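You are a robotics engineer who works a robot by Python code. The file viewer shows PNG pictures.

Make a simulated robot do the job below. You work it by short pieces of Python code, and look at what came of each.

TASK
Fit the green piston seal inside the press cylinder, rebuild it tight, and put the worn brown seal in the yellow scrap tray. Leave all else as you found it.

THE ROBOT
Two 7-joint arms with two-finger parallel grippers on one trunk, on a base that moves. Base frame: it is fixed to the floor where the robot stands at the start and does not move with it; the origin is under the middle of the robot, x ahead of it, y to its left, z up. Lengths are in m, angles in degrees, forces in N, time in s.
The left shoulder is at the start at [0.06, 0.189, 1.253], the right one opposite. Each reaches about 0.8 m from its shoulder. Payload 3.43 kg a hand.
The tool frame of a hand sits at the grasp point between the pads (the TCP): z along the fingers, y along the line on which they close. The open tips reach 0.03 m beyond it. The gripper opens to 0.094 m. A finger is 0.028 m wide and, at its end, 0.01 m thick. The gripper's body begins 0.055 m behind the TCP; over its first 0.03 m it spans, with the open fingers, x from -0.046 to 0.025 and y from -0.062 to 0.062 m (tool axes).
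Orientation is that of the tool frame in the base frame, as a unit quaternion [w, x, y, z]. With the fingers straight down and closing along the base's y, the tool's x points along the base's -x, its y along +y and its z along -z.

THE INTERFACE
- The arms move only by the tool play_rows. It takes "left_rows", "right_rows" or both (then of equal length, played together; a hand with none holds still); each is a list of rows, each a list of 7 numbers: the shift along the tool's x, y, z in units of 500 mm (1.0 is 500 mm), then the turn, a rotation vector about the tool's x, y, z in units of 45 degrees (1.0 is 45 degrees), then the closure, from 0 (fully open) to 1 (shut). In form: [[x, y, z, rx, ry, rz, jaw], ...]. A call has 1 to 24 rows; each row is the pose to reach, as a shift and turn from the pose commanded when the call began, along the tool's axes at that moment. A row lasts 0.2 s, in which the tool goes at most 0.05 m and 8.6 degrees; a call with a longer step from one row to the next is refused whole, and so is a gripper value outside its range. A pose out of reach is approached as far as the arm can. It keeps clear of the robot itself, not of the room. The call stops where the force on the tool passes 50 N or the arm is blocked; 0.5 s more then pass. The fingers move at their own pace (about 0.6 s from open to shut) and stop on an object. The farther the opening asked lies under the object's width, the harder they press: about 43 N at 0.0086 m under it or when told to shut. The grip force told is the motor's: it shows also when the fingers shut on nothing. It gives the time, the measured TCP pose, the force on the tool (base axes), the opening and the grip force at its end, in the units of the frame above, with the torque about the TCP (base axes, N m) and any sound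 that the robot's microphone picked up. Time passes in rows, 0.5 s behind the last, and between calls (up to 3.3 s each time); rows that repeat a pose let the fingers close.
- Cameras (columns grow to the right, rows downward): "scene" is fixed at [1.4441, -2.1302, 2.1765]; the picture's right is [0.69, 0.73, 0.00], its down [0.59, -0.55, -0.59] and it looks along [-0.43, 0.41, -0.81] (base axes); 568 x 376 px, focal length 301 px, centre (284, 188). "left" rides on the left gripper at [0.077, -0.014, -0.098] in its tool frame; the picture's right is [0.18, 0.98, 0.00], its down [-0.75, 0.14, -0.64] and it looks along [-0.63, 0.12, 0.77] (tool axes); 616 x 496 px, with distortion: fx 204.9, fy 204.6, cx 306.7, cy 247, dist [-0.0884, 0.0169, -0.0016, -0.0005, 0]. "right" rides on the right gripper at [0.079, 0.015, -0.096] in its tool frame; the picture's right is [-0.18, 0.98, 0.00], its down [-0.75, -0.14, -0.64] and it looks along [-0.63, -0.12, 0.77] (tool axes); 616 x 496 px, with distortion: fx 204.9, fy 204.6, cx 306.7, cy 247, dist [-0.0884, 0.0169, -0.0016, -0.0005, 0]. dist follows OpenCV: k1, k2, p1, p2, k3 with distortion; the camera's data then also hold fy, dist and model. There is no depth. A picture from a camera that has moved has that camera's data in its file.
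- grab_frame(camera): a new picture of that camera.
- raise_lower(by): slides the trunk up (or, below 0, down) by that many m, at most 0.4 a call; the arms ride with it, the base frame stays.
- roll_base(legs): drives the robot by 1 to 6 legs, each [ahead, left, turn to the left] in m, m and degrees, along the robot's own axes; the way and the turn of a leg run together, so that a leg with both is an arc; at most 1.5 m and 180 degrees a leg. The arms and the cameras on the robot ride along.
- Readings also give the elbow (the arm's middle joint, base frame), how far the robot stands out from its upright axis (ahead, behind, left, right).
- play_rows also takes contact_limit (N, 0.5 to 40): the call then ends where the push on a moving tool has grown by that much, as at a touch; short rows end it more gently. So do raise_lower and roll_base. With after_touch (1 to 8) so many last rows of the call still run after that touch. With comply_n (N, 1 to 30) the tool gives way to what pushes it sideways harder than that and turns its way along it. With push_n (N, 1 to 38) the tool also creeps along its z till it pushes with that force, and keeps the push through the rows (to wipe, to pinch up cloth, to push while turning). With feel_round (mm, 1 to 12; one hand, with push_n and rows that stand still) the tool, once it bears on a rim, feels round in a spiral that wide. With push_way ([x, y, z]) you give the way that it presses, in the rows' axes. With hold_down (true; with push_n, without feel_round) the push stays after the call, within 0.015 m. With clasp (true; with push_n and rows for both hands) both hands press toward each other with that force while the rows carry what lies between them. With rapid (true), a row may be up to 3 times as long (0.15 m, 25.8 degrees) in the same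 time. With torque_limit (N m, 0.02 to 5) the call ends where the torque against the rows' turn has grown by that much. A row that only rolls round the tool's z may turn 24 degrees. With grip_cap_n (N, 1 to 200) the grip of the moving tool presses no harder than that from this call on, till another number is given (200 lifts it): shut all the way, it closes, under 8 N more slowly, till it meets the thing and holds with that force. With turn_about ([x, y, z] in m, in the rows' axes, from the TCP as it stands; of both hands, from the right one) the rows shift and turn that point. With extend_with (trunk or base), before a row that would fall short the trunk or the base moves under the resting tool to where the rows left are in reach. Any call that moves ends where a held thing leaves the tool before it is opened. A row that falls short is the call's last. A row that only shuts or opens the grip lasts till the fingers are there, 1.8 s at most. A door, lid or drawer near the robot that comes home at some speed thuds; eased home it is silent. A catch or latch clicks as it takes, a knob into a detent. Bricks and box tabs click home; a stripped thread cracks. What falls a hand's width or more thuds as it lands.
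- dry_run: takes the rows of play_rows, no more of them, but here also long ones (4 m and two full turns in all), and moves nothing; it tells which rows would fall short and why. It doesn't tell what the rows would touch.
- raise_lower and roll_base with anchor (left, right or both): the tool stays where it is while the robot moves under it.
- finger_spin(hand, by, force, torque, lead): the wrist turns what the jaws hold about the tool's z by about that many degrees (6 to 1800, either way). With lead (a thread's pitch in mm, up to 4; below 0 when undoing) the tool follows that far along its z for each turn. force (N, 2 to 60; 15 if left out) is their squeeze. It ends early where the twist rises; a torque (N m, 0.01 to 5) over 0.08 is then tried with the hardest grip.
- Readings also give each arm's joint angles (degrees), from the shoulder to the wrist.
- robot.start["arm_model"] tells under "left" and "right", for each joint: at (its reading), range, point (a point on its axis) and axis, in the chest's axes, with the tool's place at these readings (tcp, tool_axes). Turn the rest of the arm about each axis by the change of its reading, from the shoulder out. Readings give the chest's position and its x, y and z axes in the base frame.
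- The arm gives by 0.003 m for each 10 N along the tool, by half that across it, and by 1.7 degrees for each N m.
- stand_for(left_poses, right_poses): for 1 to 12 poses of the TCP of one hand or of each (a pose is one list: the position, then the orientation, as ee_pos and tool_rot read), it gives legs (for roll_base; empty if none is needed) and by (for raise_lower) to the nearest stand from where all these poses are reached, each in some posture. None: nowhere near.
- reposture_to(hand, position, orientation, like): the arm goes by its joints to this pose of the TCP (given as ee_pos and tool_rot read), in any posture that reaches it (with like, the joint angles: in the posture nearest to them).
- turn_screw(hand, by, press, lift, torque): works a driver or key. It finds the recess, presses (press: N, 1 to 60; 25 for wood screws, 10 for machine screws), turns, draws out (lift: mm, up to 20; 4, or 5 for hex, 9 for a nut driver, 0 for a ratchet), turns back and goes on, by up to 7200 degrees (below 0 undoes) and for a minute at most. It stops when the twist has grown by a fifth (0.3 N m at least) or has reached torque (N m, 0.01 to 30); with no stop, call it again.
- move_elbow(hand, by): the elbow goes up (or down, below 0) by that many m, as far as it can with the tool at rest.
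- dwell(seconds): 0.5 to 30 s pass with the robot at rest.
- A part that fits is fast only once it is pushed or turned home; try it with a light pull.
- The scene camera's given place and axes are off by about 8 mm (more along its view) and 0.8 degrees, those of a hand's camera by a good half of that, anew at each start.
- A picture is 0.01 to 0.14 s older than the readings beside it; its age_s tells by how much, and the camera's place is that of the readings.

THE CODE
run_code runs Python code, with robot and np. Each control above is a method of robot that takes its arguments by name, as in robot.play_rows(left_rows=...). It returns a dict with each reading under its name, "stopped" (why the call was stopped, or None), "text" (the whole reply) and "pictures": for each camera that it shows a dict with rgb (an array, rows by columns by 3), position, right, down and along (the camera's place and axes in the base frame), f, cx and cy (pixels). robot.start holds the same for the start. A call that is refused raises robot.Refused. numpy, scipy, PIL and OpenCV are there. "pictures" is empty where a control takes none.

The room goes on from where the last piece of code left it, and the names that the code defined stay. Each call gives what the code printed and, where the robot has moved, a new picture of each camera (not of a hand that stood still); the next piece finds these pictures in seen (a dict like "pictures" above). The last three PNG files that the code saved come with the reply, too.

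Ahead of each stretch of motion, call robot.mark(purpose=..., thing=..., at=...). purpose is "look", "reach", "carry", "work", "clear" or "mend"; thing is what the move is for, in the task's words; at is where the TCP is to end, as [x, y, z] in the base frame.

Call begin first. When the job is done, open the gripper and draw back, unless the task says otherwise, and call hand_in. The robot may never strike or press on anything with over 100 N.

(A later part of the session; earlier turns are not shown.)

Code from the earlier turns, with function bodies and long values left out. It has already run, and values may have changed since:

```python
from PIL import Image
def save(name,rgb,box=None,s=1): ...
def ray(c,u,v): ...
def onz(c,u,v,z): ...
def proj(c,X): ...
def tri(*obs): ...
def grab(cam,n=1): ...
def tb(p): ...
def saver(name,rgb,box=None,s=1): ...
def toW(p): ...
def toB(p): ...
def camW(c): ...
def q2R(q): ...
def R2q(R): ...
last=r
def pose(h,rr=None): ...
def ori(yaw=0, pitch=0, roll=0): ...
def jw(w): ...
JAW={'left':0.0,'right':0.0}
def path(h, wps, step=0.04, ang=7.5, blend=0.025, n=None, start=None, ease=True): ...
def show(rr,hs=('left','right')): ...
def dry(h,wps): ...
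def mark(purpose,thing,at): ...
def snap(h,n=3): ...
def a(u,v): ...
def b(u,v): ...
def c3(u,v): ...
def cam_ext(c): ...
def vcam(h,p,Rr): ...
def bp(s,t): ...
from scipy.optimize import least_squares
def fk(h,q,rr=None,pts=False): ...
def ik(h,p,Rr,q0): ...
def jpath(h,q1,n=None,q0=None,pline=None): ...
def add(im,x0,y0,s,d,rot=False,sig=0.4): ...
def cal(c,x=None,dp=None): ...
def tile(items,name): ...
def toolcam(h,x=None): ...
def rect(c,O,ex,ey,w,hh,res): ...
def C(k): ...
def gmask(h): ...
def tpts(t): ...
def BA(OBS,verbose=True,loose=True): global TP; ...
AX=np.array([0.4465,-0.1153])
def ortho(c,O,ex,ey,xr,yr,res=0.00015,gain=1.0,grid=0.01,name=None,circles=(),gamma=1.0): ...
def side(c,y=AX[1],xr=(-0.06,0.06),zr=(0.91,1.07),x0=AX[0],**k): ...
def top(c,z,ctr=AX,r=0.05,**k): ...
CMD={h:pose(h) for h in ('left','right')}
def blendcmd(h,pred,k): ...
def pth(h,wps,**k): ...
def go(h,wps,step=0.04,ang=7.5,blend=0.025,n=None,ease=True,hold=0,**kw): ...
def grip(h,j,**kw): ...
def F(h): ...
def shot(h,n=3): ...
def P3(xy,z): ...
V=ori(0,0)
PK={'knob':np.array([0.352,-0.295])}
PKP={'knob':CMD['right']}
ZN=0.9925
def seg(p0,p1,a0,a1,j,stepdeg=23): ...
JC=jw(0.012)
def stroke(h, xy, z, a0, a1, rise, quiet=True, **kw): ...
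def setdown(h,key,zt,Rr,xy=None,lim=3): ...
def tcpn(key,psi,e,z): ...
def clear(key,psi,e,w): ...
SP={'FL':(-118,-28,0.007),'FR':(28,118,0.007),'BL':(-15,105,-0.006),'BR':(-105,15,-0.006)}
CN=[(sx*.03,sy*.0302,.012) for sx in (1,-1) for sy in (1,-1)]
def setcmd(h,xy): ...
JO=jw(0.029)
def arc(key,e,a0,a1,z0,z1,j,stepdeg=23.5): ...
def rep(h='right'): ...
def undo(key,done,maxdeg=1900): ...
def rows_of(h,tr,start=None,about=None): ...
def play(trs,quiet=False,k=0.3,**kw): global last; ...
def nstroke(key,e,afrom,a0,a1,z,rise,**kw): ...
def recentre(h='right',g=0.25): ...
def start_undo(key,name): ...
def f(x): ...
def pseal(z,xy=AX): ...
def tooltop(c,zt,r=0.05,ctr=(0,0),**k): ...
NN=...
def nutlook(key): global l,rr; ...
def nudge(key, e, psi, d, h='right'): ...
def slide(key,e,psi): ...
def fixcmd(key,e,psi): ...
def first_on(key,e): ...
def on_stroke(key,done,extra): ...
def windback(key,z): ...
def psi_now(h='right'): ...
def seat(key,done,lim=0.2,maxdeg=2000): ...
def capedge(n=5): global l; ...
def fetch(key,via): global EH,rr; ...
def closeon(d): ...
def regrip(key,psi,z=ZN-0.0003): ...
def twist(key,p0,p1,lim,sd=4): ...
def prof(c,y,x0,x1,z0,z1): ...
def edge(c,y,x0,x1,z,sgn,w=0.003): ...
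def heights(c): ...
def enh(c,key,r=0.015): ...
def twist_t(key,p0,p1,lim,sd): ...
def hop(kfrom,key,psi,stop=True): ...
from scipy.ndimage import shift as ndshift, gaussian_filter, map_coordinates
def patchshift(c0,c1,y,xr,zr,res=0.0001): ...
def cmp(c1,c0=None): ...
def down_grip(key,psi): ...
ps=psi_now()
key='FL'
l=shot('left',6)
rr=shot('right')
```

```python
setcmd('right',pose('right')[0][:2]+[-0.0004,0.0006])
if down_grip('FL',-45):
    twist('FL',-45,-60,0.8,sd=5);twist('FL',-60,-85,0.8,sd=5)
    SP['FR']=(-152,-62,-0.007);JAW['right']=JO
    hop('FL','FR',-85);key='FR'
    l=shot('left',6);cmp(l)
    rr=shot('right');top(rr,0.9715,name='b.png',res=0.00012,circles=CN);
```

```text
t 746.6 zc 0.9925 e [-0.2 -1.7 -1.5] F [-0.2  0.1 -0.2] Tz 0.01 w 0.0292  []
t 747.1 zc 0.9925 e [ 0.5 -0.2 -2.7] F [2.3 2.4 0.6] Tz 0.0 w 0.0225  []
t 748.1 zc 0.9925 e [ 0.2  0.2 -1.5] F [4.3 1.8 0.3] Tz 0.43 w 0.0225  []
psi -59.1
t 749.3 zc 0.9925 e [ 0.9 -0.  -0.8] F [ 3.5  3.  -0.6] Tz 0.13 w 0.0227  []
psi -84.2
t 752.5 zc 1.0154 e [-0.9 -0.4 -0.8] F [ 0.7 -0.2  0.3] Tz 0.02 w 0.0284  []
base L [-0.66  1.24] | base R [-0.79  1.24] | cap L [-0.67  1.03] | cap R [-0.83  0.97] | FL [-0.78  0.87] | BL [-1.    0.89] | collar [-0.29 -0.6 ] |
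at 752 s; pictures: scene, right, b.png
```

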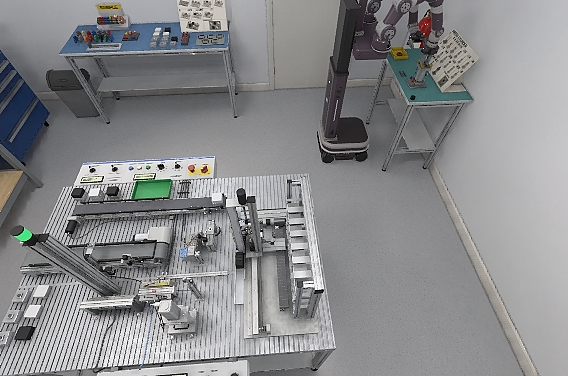

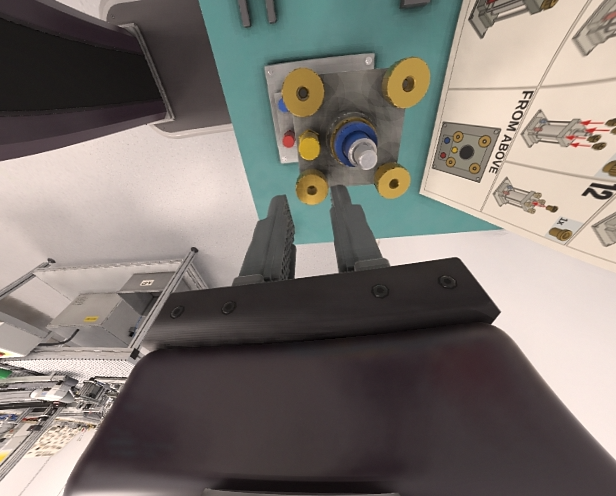

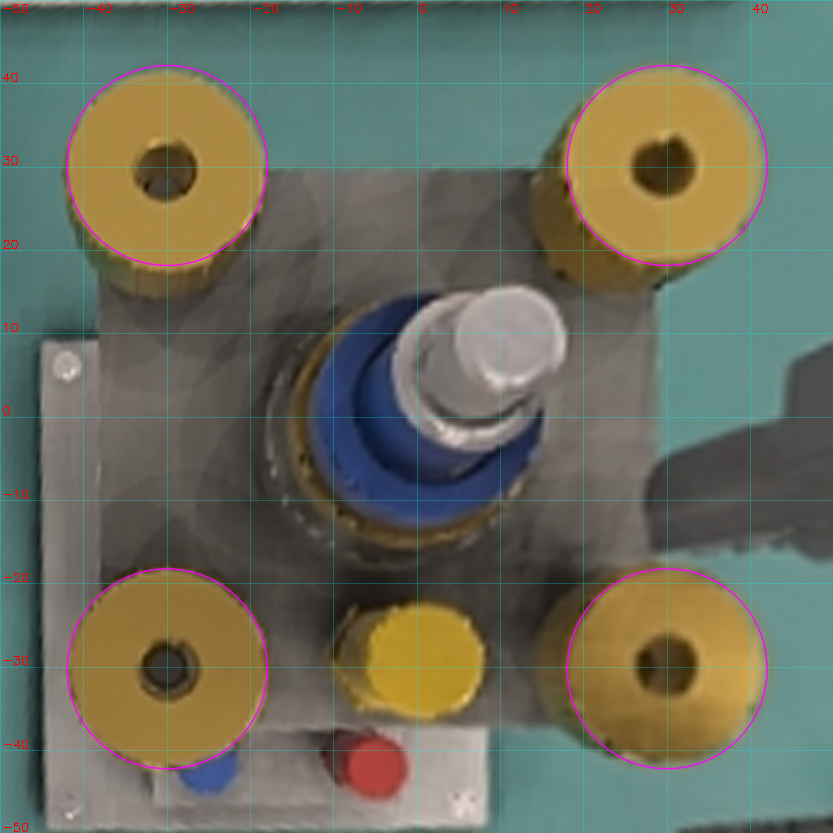

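```python
setcmd('right',pose('right')[0][:2]+[0.0002,-0.0001])
if down_grip('FR',-85):
    twist('FR',-85,-100,0.8,sd=5);twist('FR',-100,-125,0.8,sd=5)
    SP['BL']=(-195,-75,0.006);JAW['right']=JO
    hop('FR','BL',-95);key='BL'
    rr=shot('right');top(rr,0.9715,name='b.png',res=0.00012,circles=CN);
```

```text
t 753.9 zc 0.9925 e [-0.6  0.4  0.1] F [ 0.3 -0.2  0.3] Tz 0.0 w 0.0284  []
t 754.5 zc 0.9925 e [-0.  -0.6 -0.4] F [ 2.4  0.3 -0.2] Tz -0.01 w 0.0231  []
t 755.6 zc 0.9925 e [1.7 0.7 0.6] F [ 0.8  1.2 -0.5] Tz 0.21 w 0.0231  []
psi -99.4
t 757.0 zc 0.9925 e [ 0.6 -0.7  0.2] F [ 4.1 -0.2  2.3] Tz 0.48 w 0.0225  []
psi -124.1
t 759.9 zc 1.0164 e [ 0.7 -0.3  0.6] F [-0.2  0.2  0.1] Tz -0.02 w 0.0282  []
at 760 s; pictures: scene, right, b.png
```

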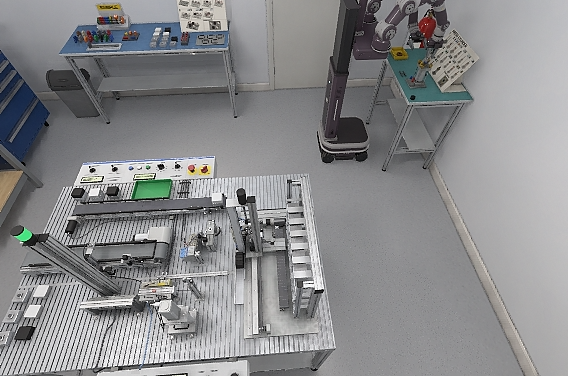

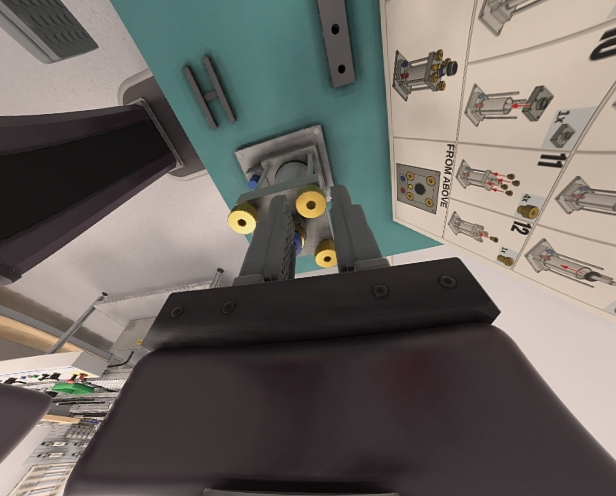

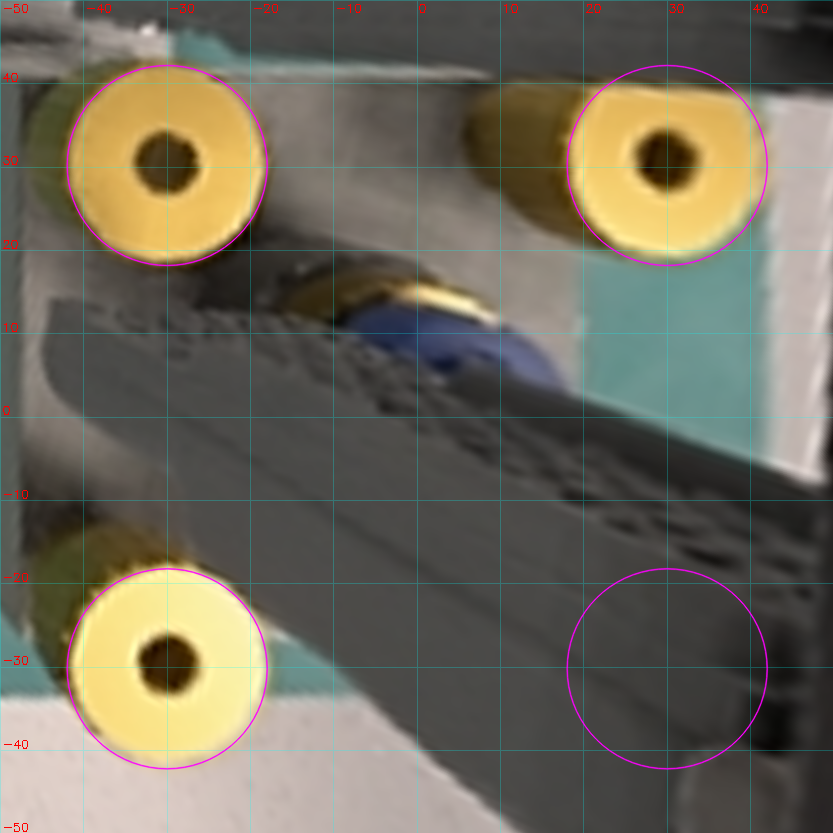

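```python
setcmd('right',pose('right')[0][:2]+[-0.0004,0.0])
if down_grip('BL',-95):
    twist('BL',-95,-110,0.8,sd=5);twist('BL',-110,-135,0.8,sd=5)
    print(PKP['knob'][0])
    mark('reach','knob of the press cylinder',P3(PK['knob'],0.834))
    p,Rr=CMD['right'];JAW['right']=JO
    play({'right':[(p,Rr,JO)]+pth('right',[(P3(p,1.05),Rr,JO),([0.42,-0.22,1.05],ori(-75),jw(0.04)),(P3(PK['knob'],0.92),ori(-5),jw(0.046)),(P3(PK['knob'],0.834),V,jw(0.046))],blend=0.012,ang=8)},k=0.3)
    l=shot('left',6);cmp(l)
    rr=shot('right');tooltop(rr,0.012,r=0.035,res=0.0001,circles=[(0,0,0.0165)],name='b.png',gain=1.6);
```

```text
t 761.3 zc 0.9925 e [ 0.1  0.2 -0.4] F [0.3 0.6 0.2] Tz 0.02 w 0.0282  []
t 761.9 zc 0.9925 e [ 0.6 -0.   0.3] F [ 1.1 -1.2 -0.8] Tz 0.01 w 0.0227  []
t 762.9 zc 0.9925 e [-0.1  0.2  1.5] F [2.4 1.4 2.4] Tz 0.38 w 0.0222  []
psi -109.5
t 764.3 zc 0.9925 e [0.3 0.3 0.4] F [ 0.5 -0.3  2.9] Tz 0.13 w 0.0224  []
psi -135.0
[ 0.3526 -0.2956  0.8296]
right err mm [-1.4 -1.  -0.9] deg [-0.1   0.05  0.  ]
t 769.7 stopped: None
right p [ 0.3506 -0.296   0.8331] z [-0.0008 -0.0018 -1.    ] y [-0.      1.     -0.0018] F [-0.4  0.   0.8] T [ 0.01  0.01 -0.04] w 0.0464 gf 0.1 q [20.3, 46.3, 48.6, 84.2, 0.3, 0.7, -20.7]
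  >> right joints allow a turn about the tool's z of: [350.0, -310.0]
base L [-0.46  0.86] | base R [-0.67  1.08] | cap L [ 1.88 20.8 ] | cap R [-0.43  1.21] | FL [0.86 0.66] | BL [-0.61  1.23] | collar [-0.73  1.24] |
at 770 s; pictures: scene, right, b.png
```

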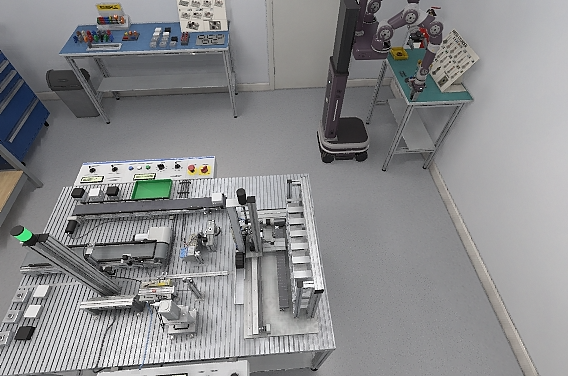

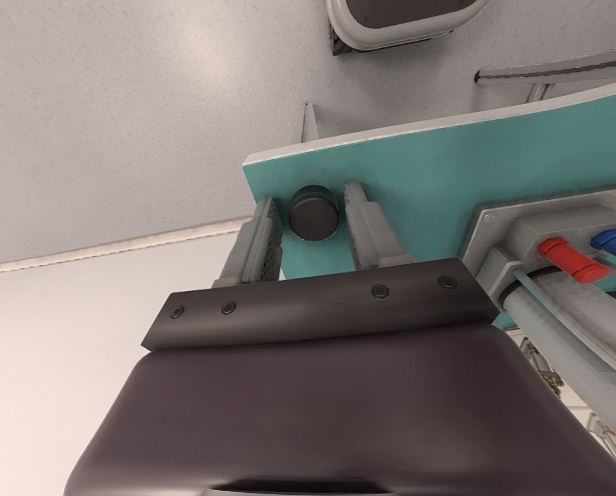

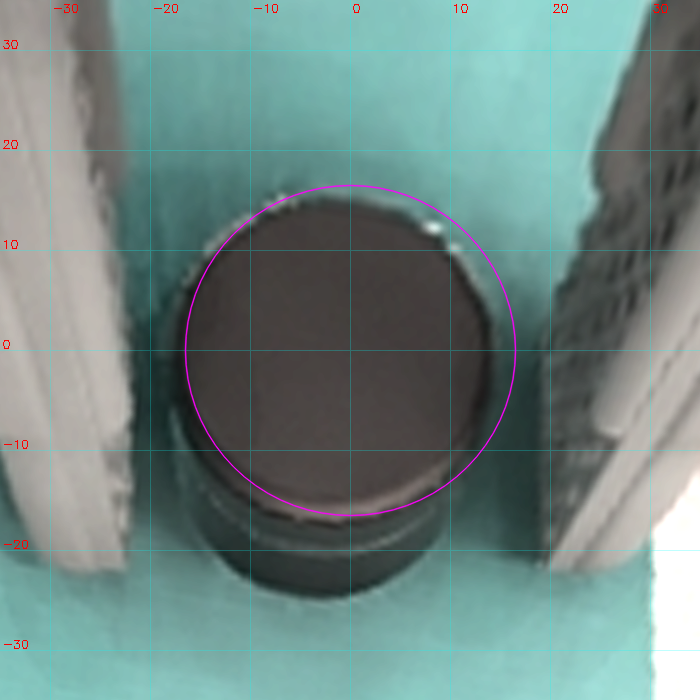

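```python
p=CMD['right'][0]+[0,0.0014,0]
play({'right':[(p,V,JAW['right']),(p,V,jw(0.02))]},k=0.0,quiet=True);rep()
mark('carry','knob of the press cylinder',P3(AX,1.027))
go('right',[(P3(p,0.92),V),([0.41,-0.21,1.058],V),(P3(AX,1.06),V),(P3(AX,1.046),V)],blend=0.03,k=0.3,step=0.035)
def knoblook():
    global rr,l
    rr=shot('right',4);l=shot('left',4)
    a_=side(l,gain=1.6,zr=(0.96,1.05),xr=(-0.04,0.04),res=0.00012)
    b2=top(rr,0.9715,r=0.045,res=0.00012,circles=CN)
    n=min(a_.shape[0],b2.shape[0]);Image.fromarray(np.hstack([a_[:n],b2[:n]])).save('a.png')
knoblook();tooltop(rr,0.0126,r=0.035,res=0.0001,circles=[(0,0,0.0165)],name='b.png',gain=1.6);
```

```text
t 770.4 zc 0.8337 e [-0.4  0.1 -0.3] F [ 0.3 -0.3 -0.2] Tz 0.03 w 0.0331  []
right err mm [ 0.5  0.  -0.5] deg [-0.1   0.05  0.15]
t 773.3 stopped: None
right p [ 0.447  -0.1153  1.0455] z [-0.0008 -0.0018 -1.    ] y [-0.0027  1.     -0.0018] F [ 0.8 -1.1 -0.5] T [0.01 0.02 0.01] w 0.0331 gf 42.7 q [-10.8, 20.5, 37.3, 87.1, -0.1, 35.0, 10.7]
  >> right joints allow a turn about the tool's z of: [160.0, -180.0]
at 773 s; pictures: scene, right, a.png, b.png
```

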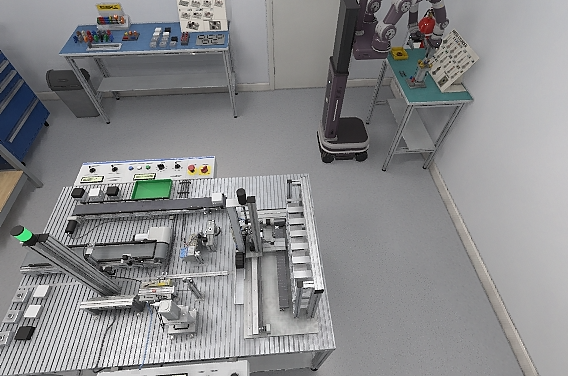

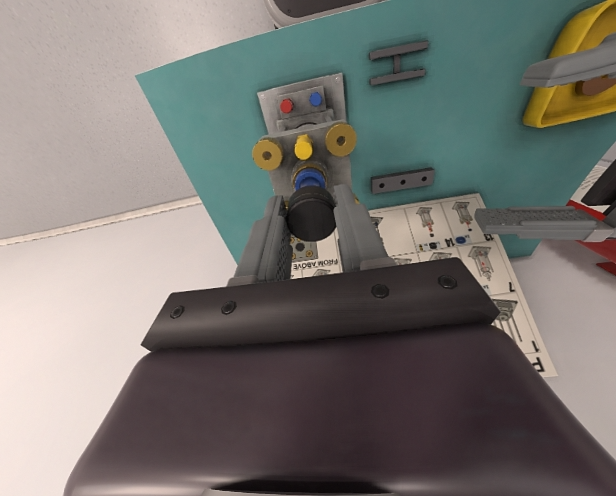

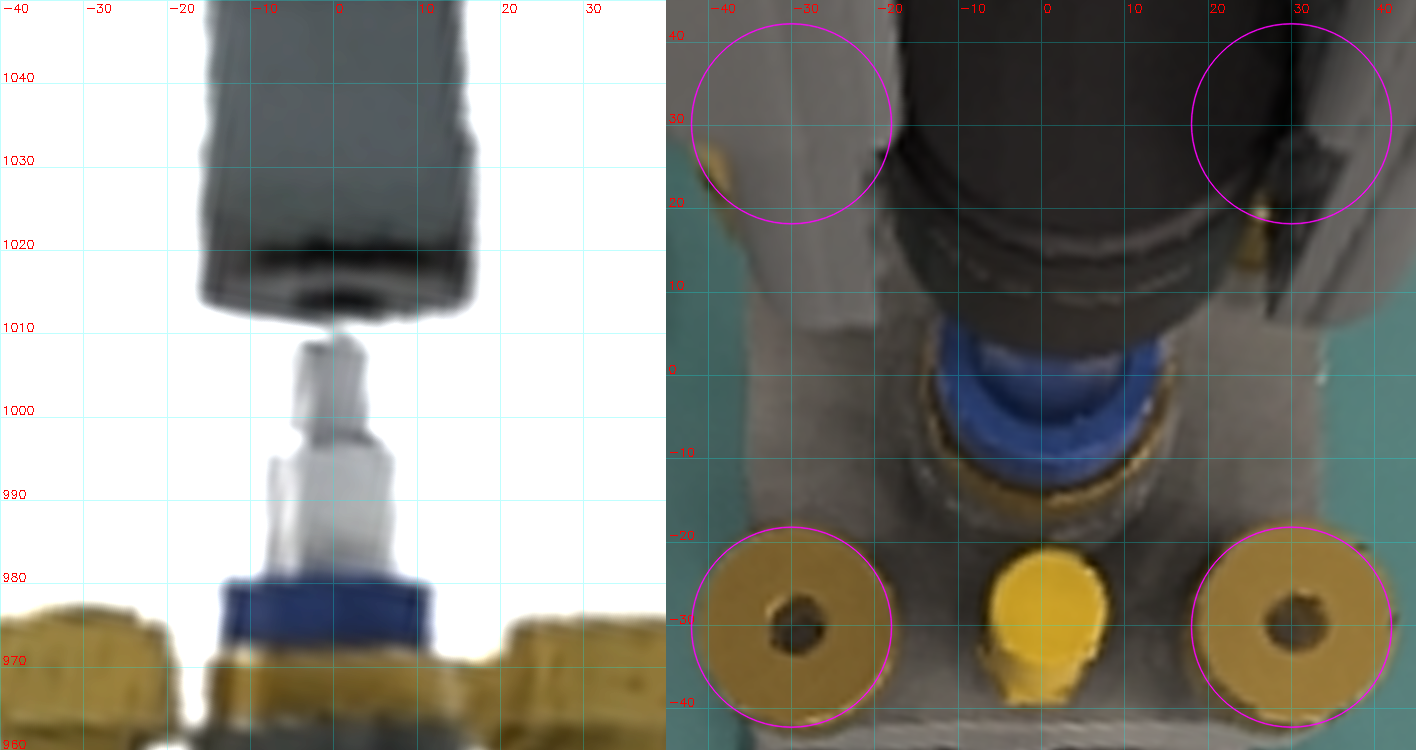

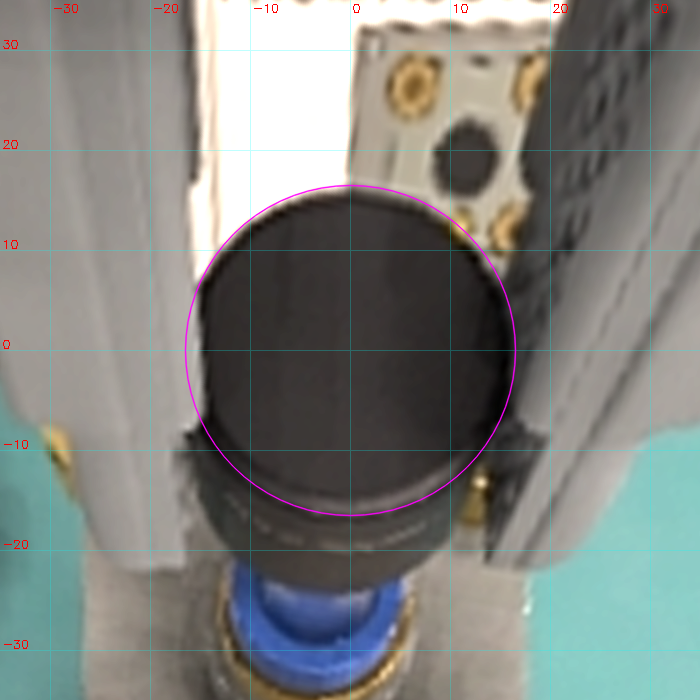

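```python
q=CMD['right'][0][:2]+[-0.0009,-0.0005]
mark('work','knob of the press cylinder',P3(AX,1.027))
go('right',[(P3(q,1.0435),V),(P3(q,1.022),V)],step=0.0025,blend=0,ease=False,k=0.0,contact_limit=8)
knoblook()
```

```text
right err mm [ 0.2 -0.1  8. ] deg [-0.1   0.05  0.15]
t 775.7 stopped: stopped in row 10 (right hand): the force on the tool changed by as much as was asked; the commanded pose now lies on the row's line, as far along as the tool got
right p [ 0.446  -0.1159  1.03  ] z [-0.0008 -0.0018 -1.    ] y [-0.0027  1.     -0.0018] F [-0.3  0.1  0.3] T [-0.02 -0.01  0.  ] w 0.0331 gf 42.7 q [-10.7, 22.5, 38.2, 86.4, 0.0, 32.9, 10.6]
  >> right joints allow a turn about the tool's z of: [160.0, -180.0]
  >> heard: snap
  >> stopped in row 10 (right hand): the force on the tool changed by as much as was asked; the commanded pose now lies on the row's line, as far along as the tool got
at 776 s; pictures: scene, right, a.png
```

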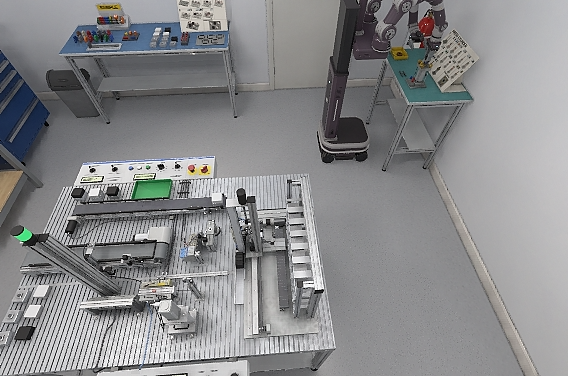

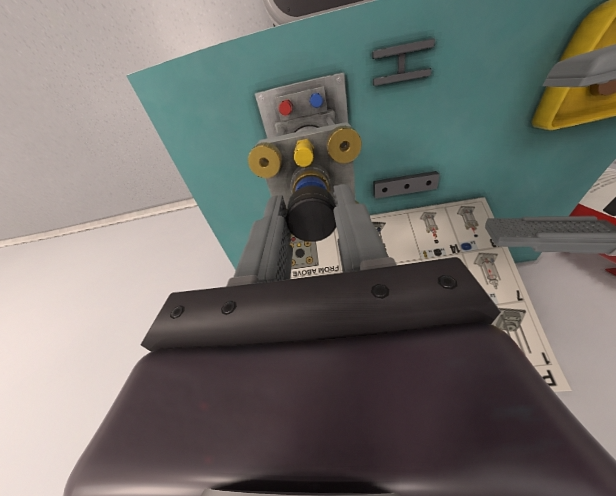

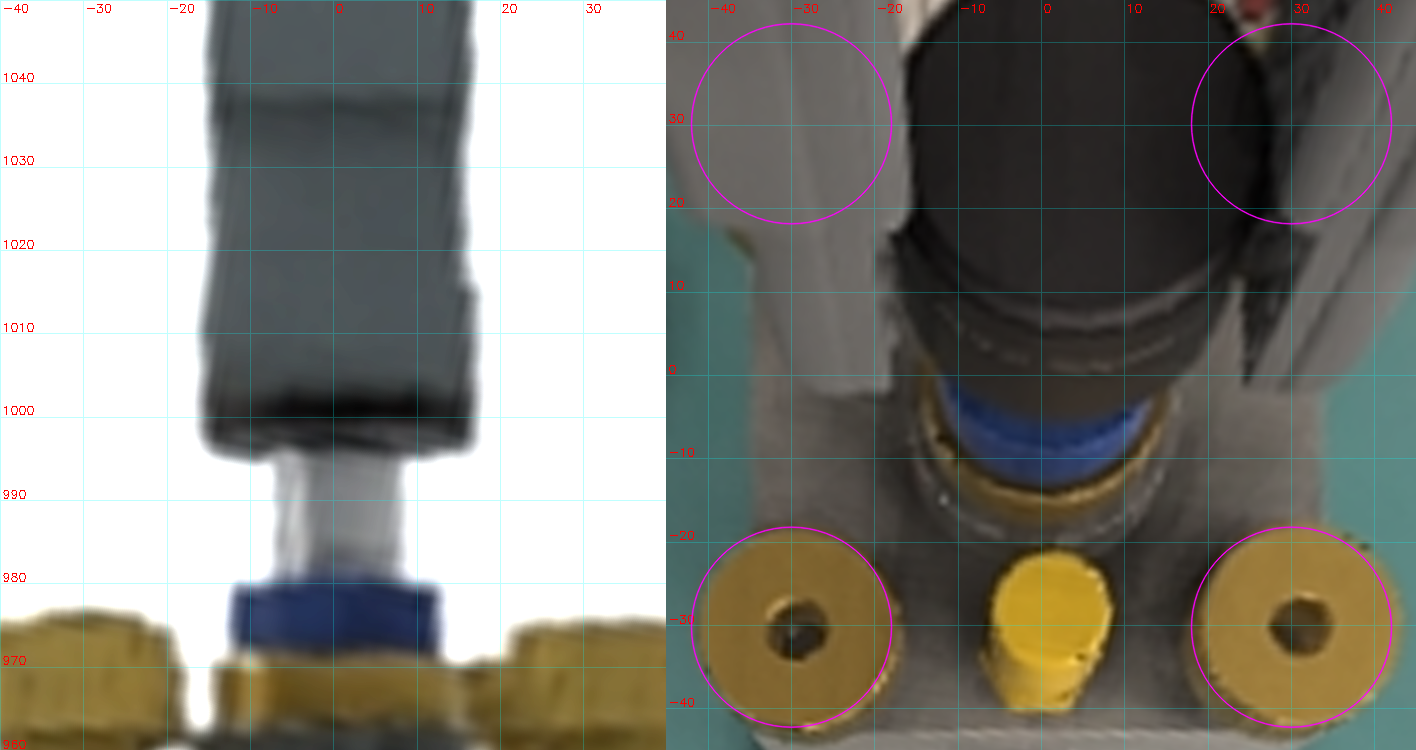

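```python
p=CMD['right'][0].copy();CMD['right']=(p,V)
go('right',[(p-[0,0,0.006],V)],step=0.002,ease=False,hold=2,k=0.0,quiet=True);rep()
l0=shot('left',4)
go('right',[(p+[0,0,0.0025],V)],step=0.002,ease=False,hold=2,k=0.0,quiet=True);rep()
l=shot('left',4)
Image.fromarray(np.hstack([side(c,gain=1.6,zr=(0.96,1.02),xr=(-0.025,0.025),res=0.0001,grid=0.005) for c in (l0,l,C('L4'))])).save('a.png')
```

```text
t 777.0 zc 1.0240 e [0.1 1.5 5.1] F [-1.4  0.3 14.4] Tz 0.02 w 0.0331  []
t 778.5 zc 1.0325 e [ 0.9  1.1 -2.4] F [ 0.3  0.3 -4.5] Tz -0.05 w 0.0331  []
at 779 s; pictures: scene, a.png
```

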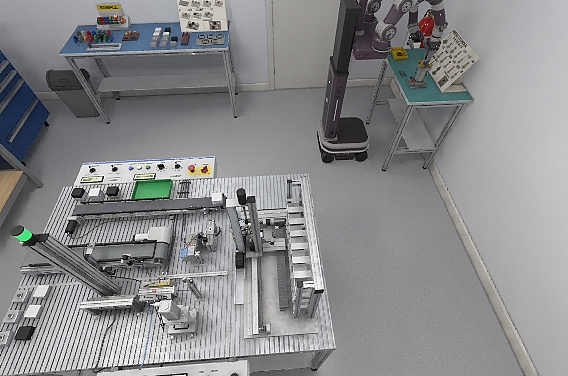

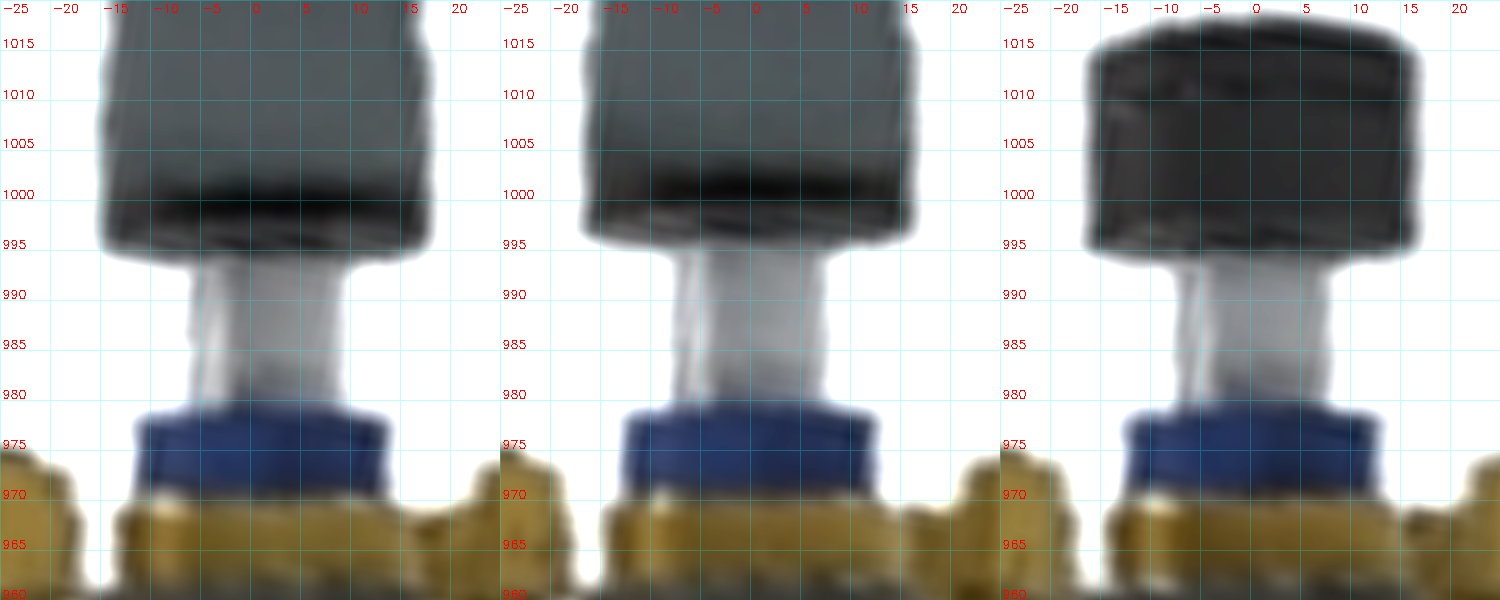

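```python
go('right',[(p-[0,0,0.002],V)],step=0.002,ease=False,k=0.0,quiet=True);rep()
mark('clear','knob of the press cylinder',[0.37,-0.14,1.10])
q=CMD['right'][0]+[0,0,0.001]
play({'right':[(q,V,jw(0.055))]},k=0.0,quiet=True);rep()
go('right',[(P3(q,1.085),V,jw(0.08)),([0.385,-0.14,1.10],V,0.0)],blend=0.02,k=0.2)
l=shot('left',8);cmp(l);print('knob',patchshift(C('L4'),l,AX[1],(-0.02,0.02),(0.99,1.022)),'silencer/nut top',patchshift(C('L4'),l,AX[1],(-0.04,-0.02),(0.97,0.98)))
Image.fromarray(np.hstack([side(c,y=-0.0853,xr=(-0.07,0.06),zr=(0.81,1.02),res=0.0002,gain=1.5) for c in (l,C('L4'))])).save('a.png')
rr=shot('right',5);save('b.png',rr['rgb'],(150,40,616,280),3)
```

```text
t 779.3 zc 1.0280 e [-0.8  1.1  1.3] F [-0.3  1.   3.9] Tz 0.01 w 0.0331  []
t 780.0 zc 1.0290 e [ 0.4  0.  -0.3] F [-0.1 -0.1 -0.6] Tz 0.03 w 0.055  []
right err mm [-0.2  1.  -1.5] deg [ 0.01 -0.26  0.05]
t 781.5 stopped: None
right p [ 0.3848 -0.139   1.0985] z [ 0.0045  0.0001 -1.    ] y [-0.0009  1.      0.0001] F [-0.1 -0.1 -0.6] T [ 0.01 -0.02  0.02] w 0.094 gf 0.2 q [-8.6, 3.3, 38.3, 102.6, -0.2, 35.4, 8.6]
  >> right joints allow a turn about the tool's z of: [160.0, -180.0]
base L [ 0.4  -0.88] | base R [ 0.3  -1.02] | cap L [ 0.29 -0.68] | cap R [ 0.49 -0.7 ] | FL [ 0.18 -0.76] | BL [ 0.36 -0.7 ] | collar [ 0.24 -0.52] | 
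knob [ 0.25 -0.56] silencer/nut top [ 0.57 -0.76]
at 781 s; pictures: scene, right, a.png, b.png
```

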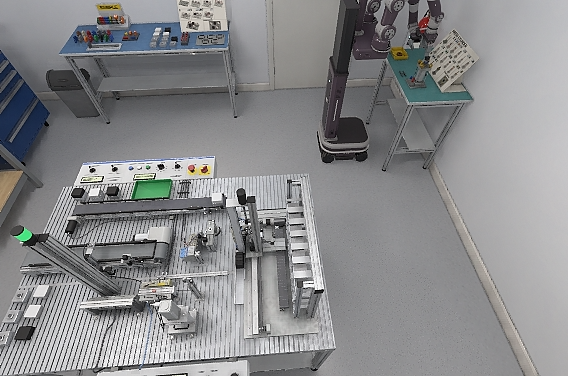

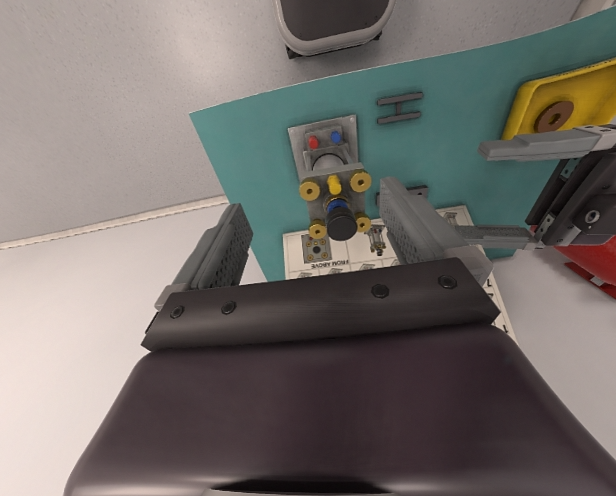

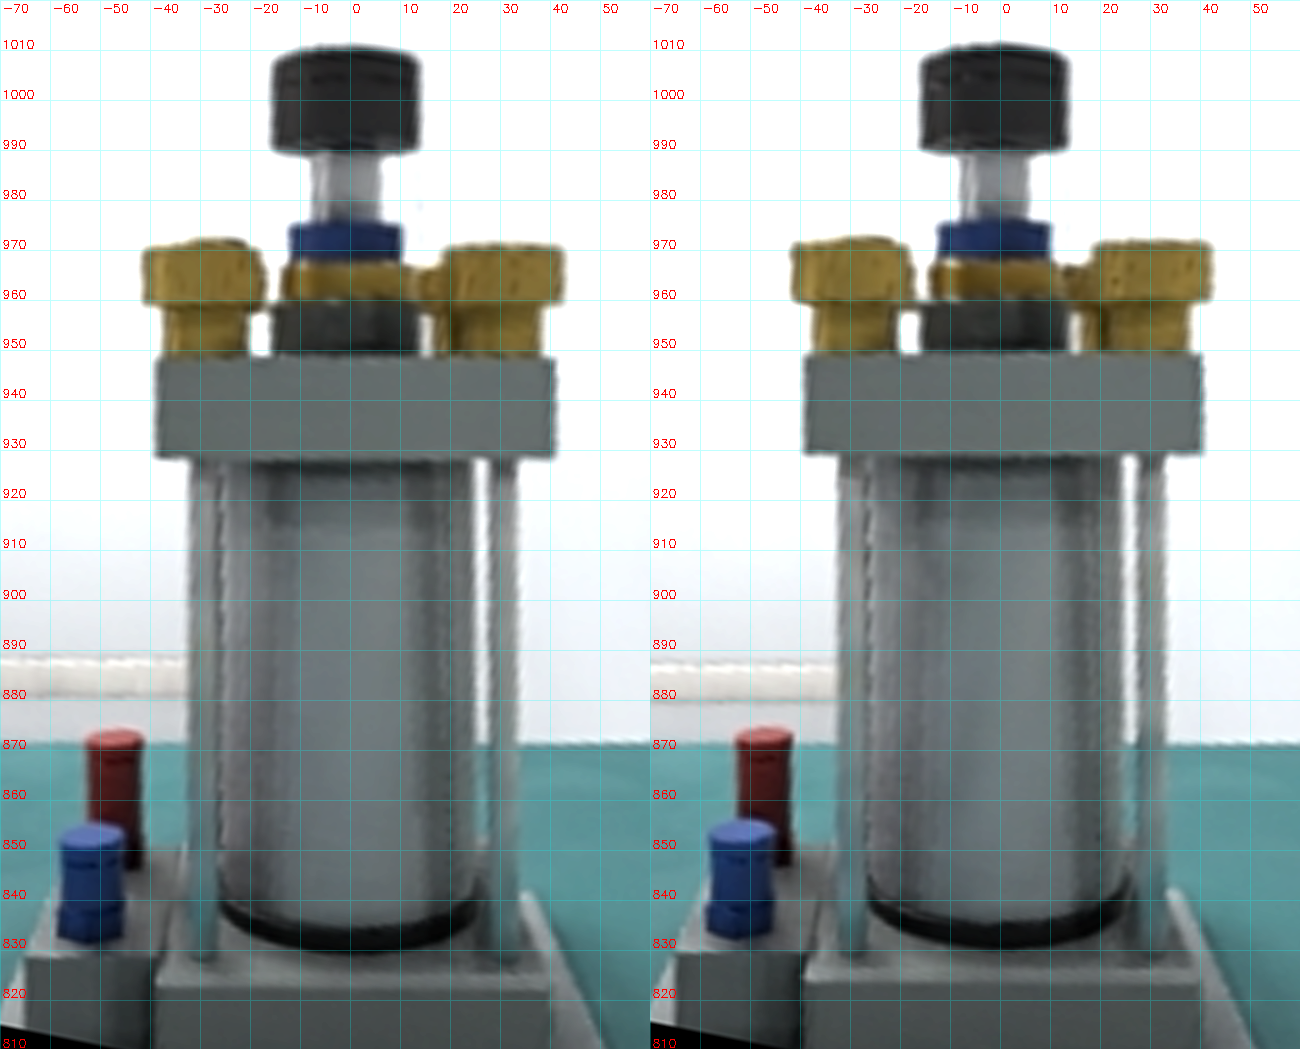

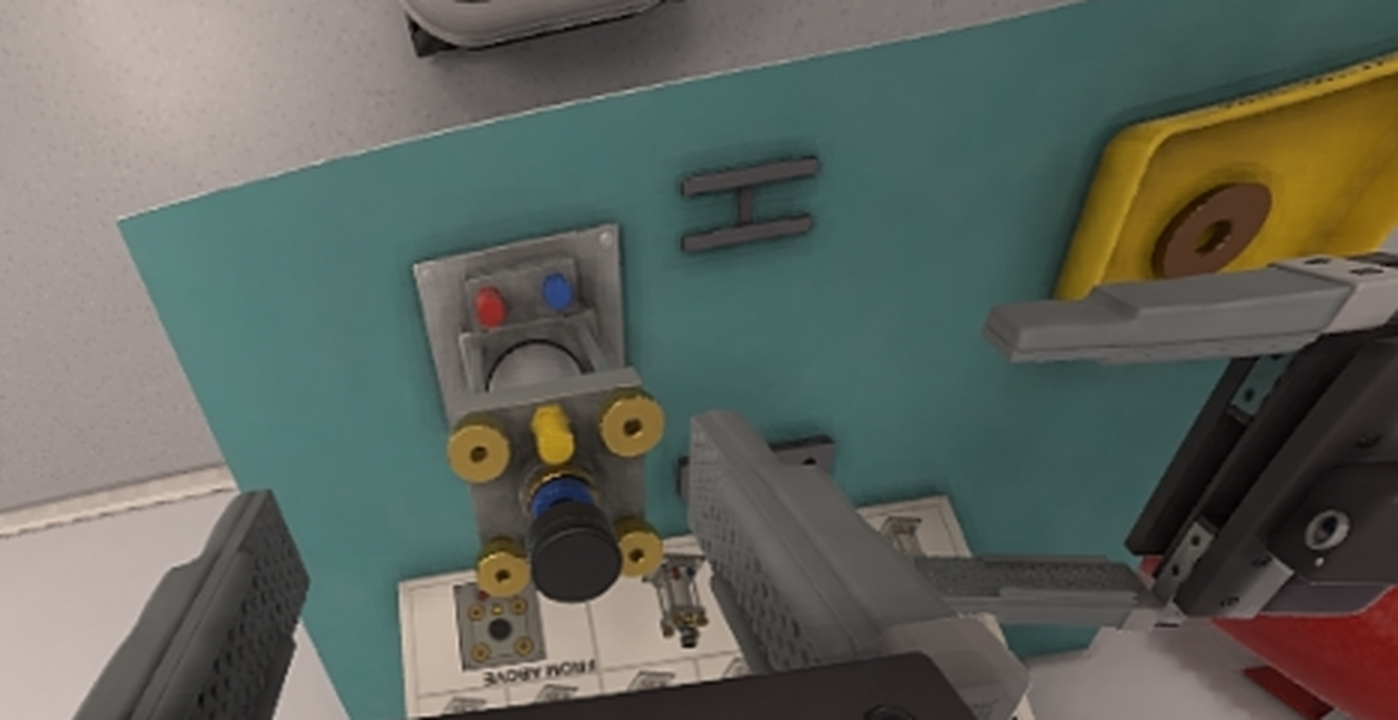

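Request:
hand_in()

```text
Handed in.
```

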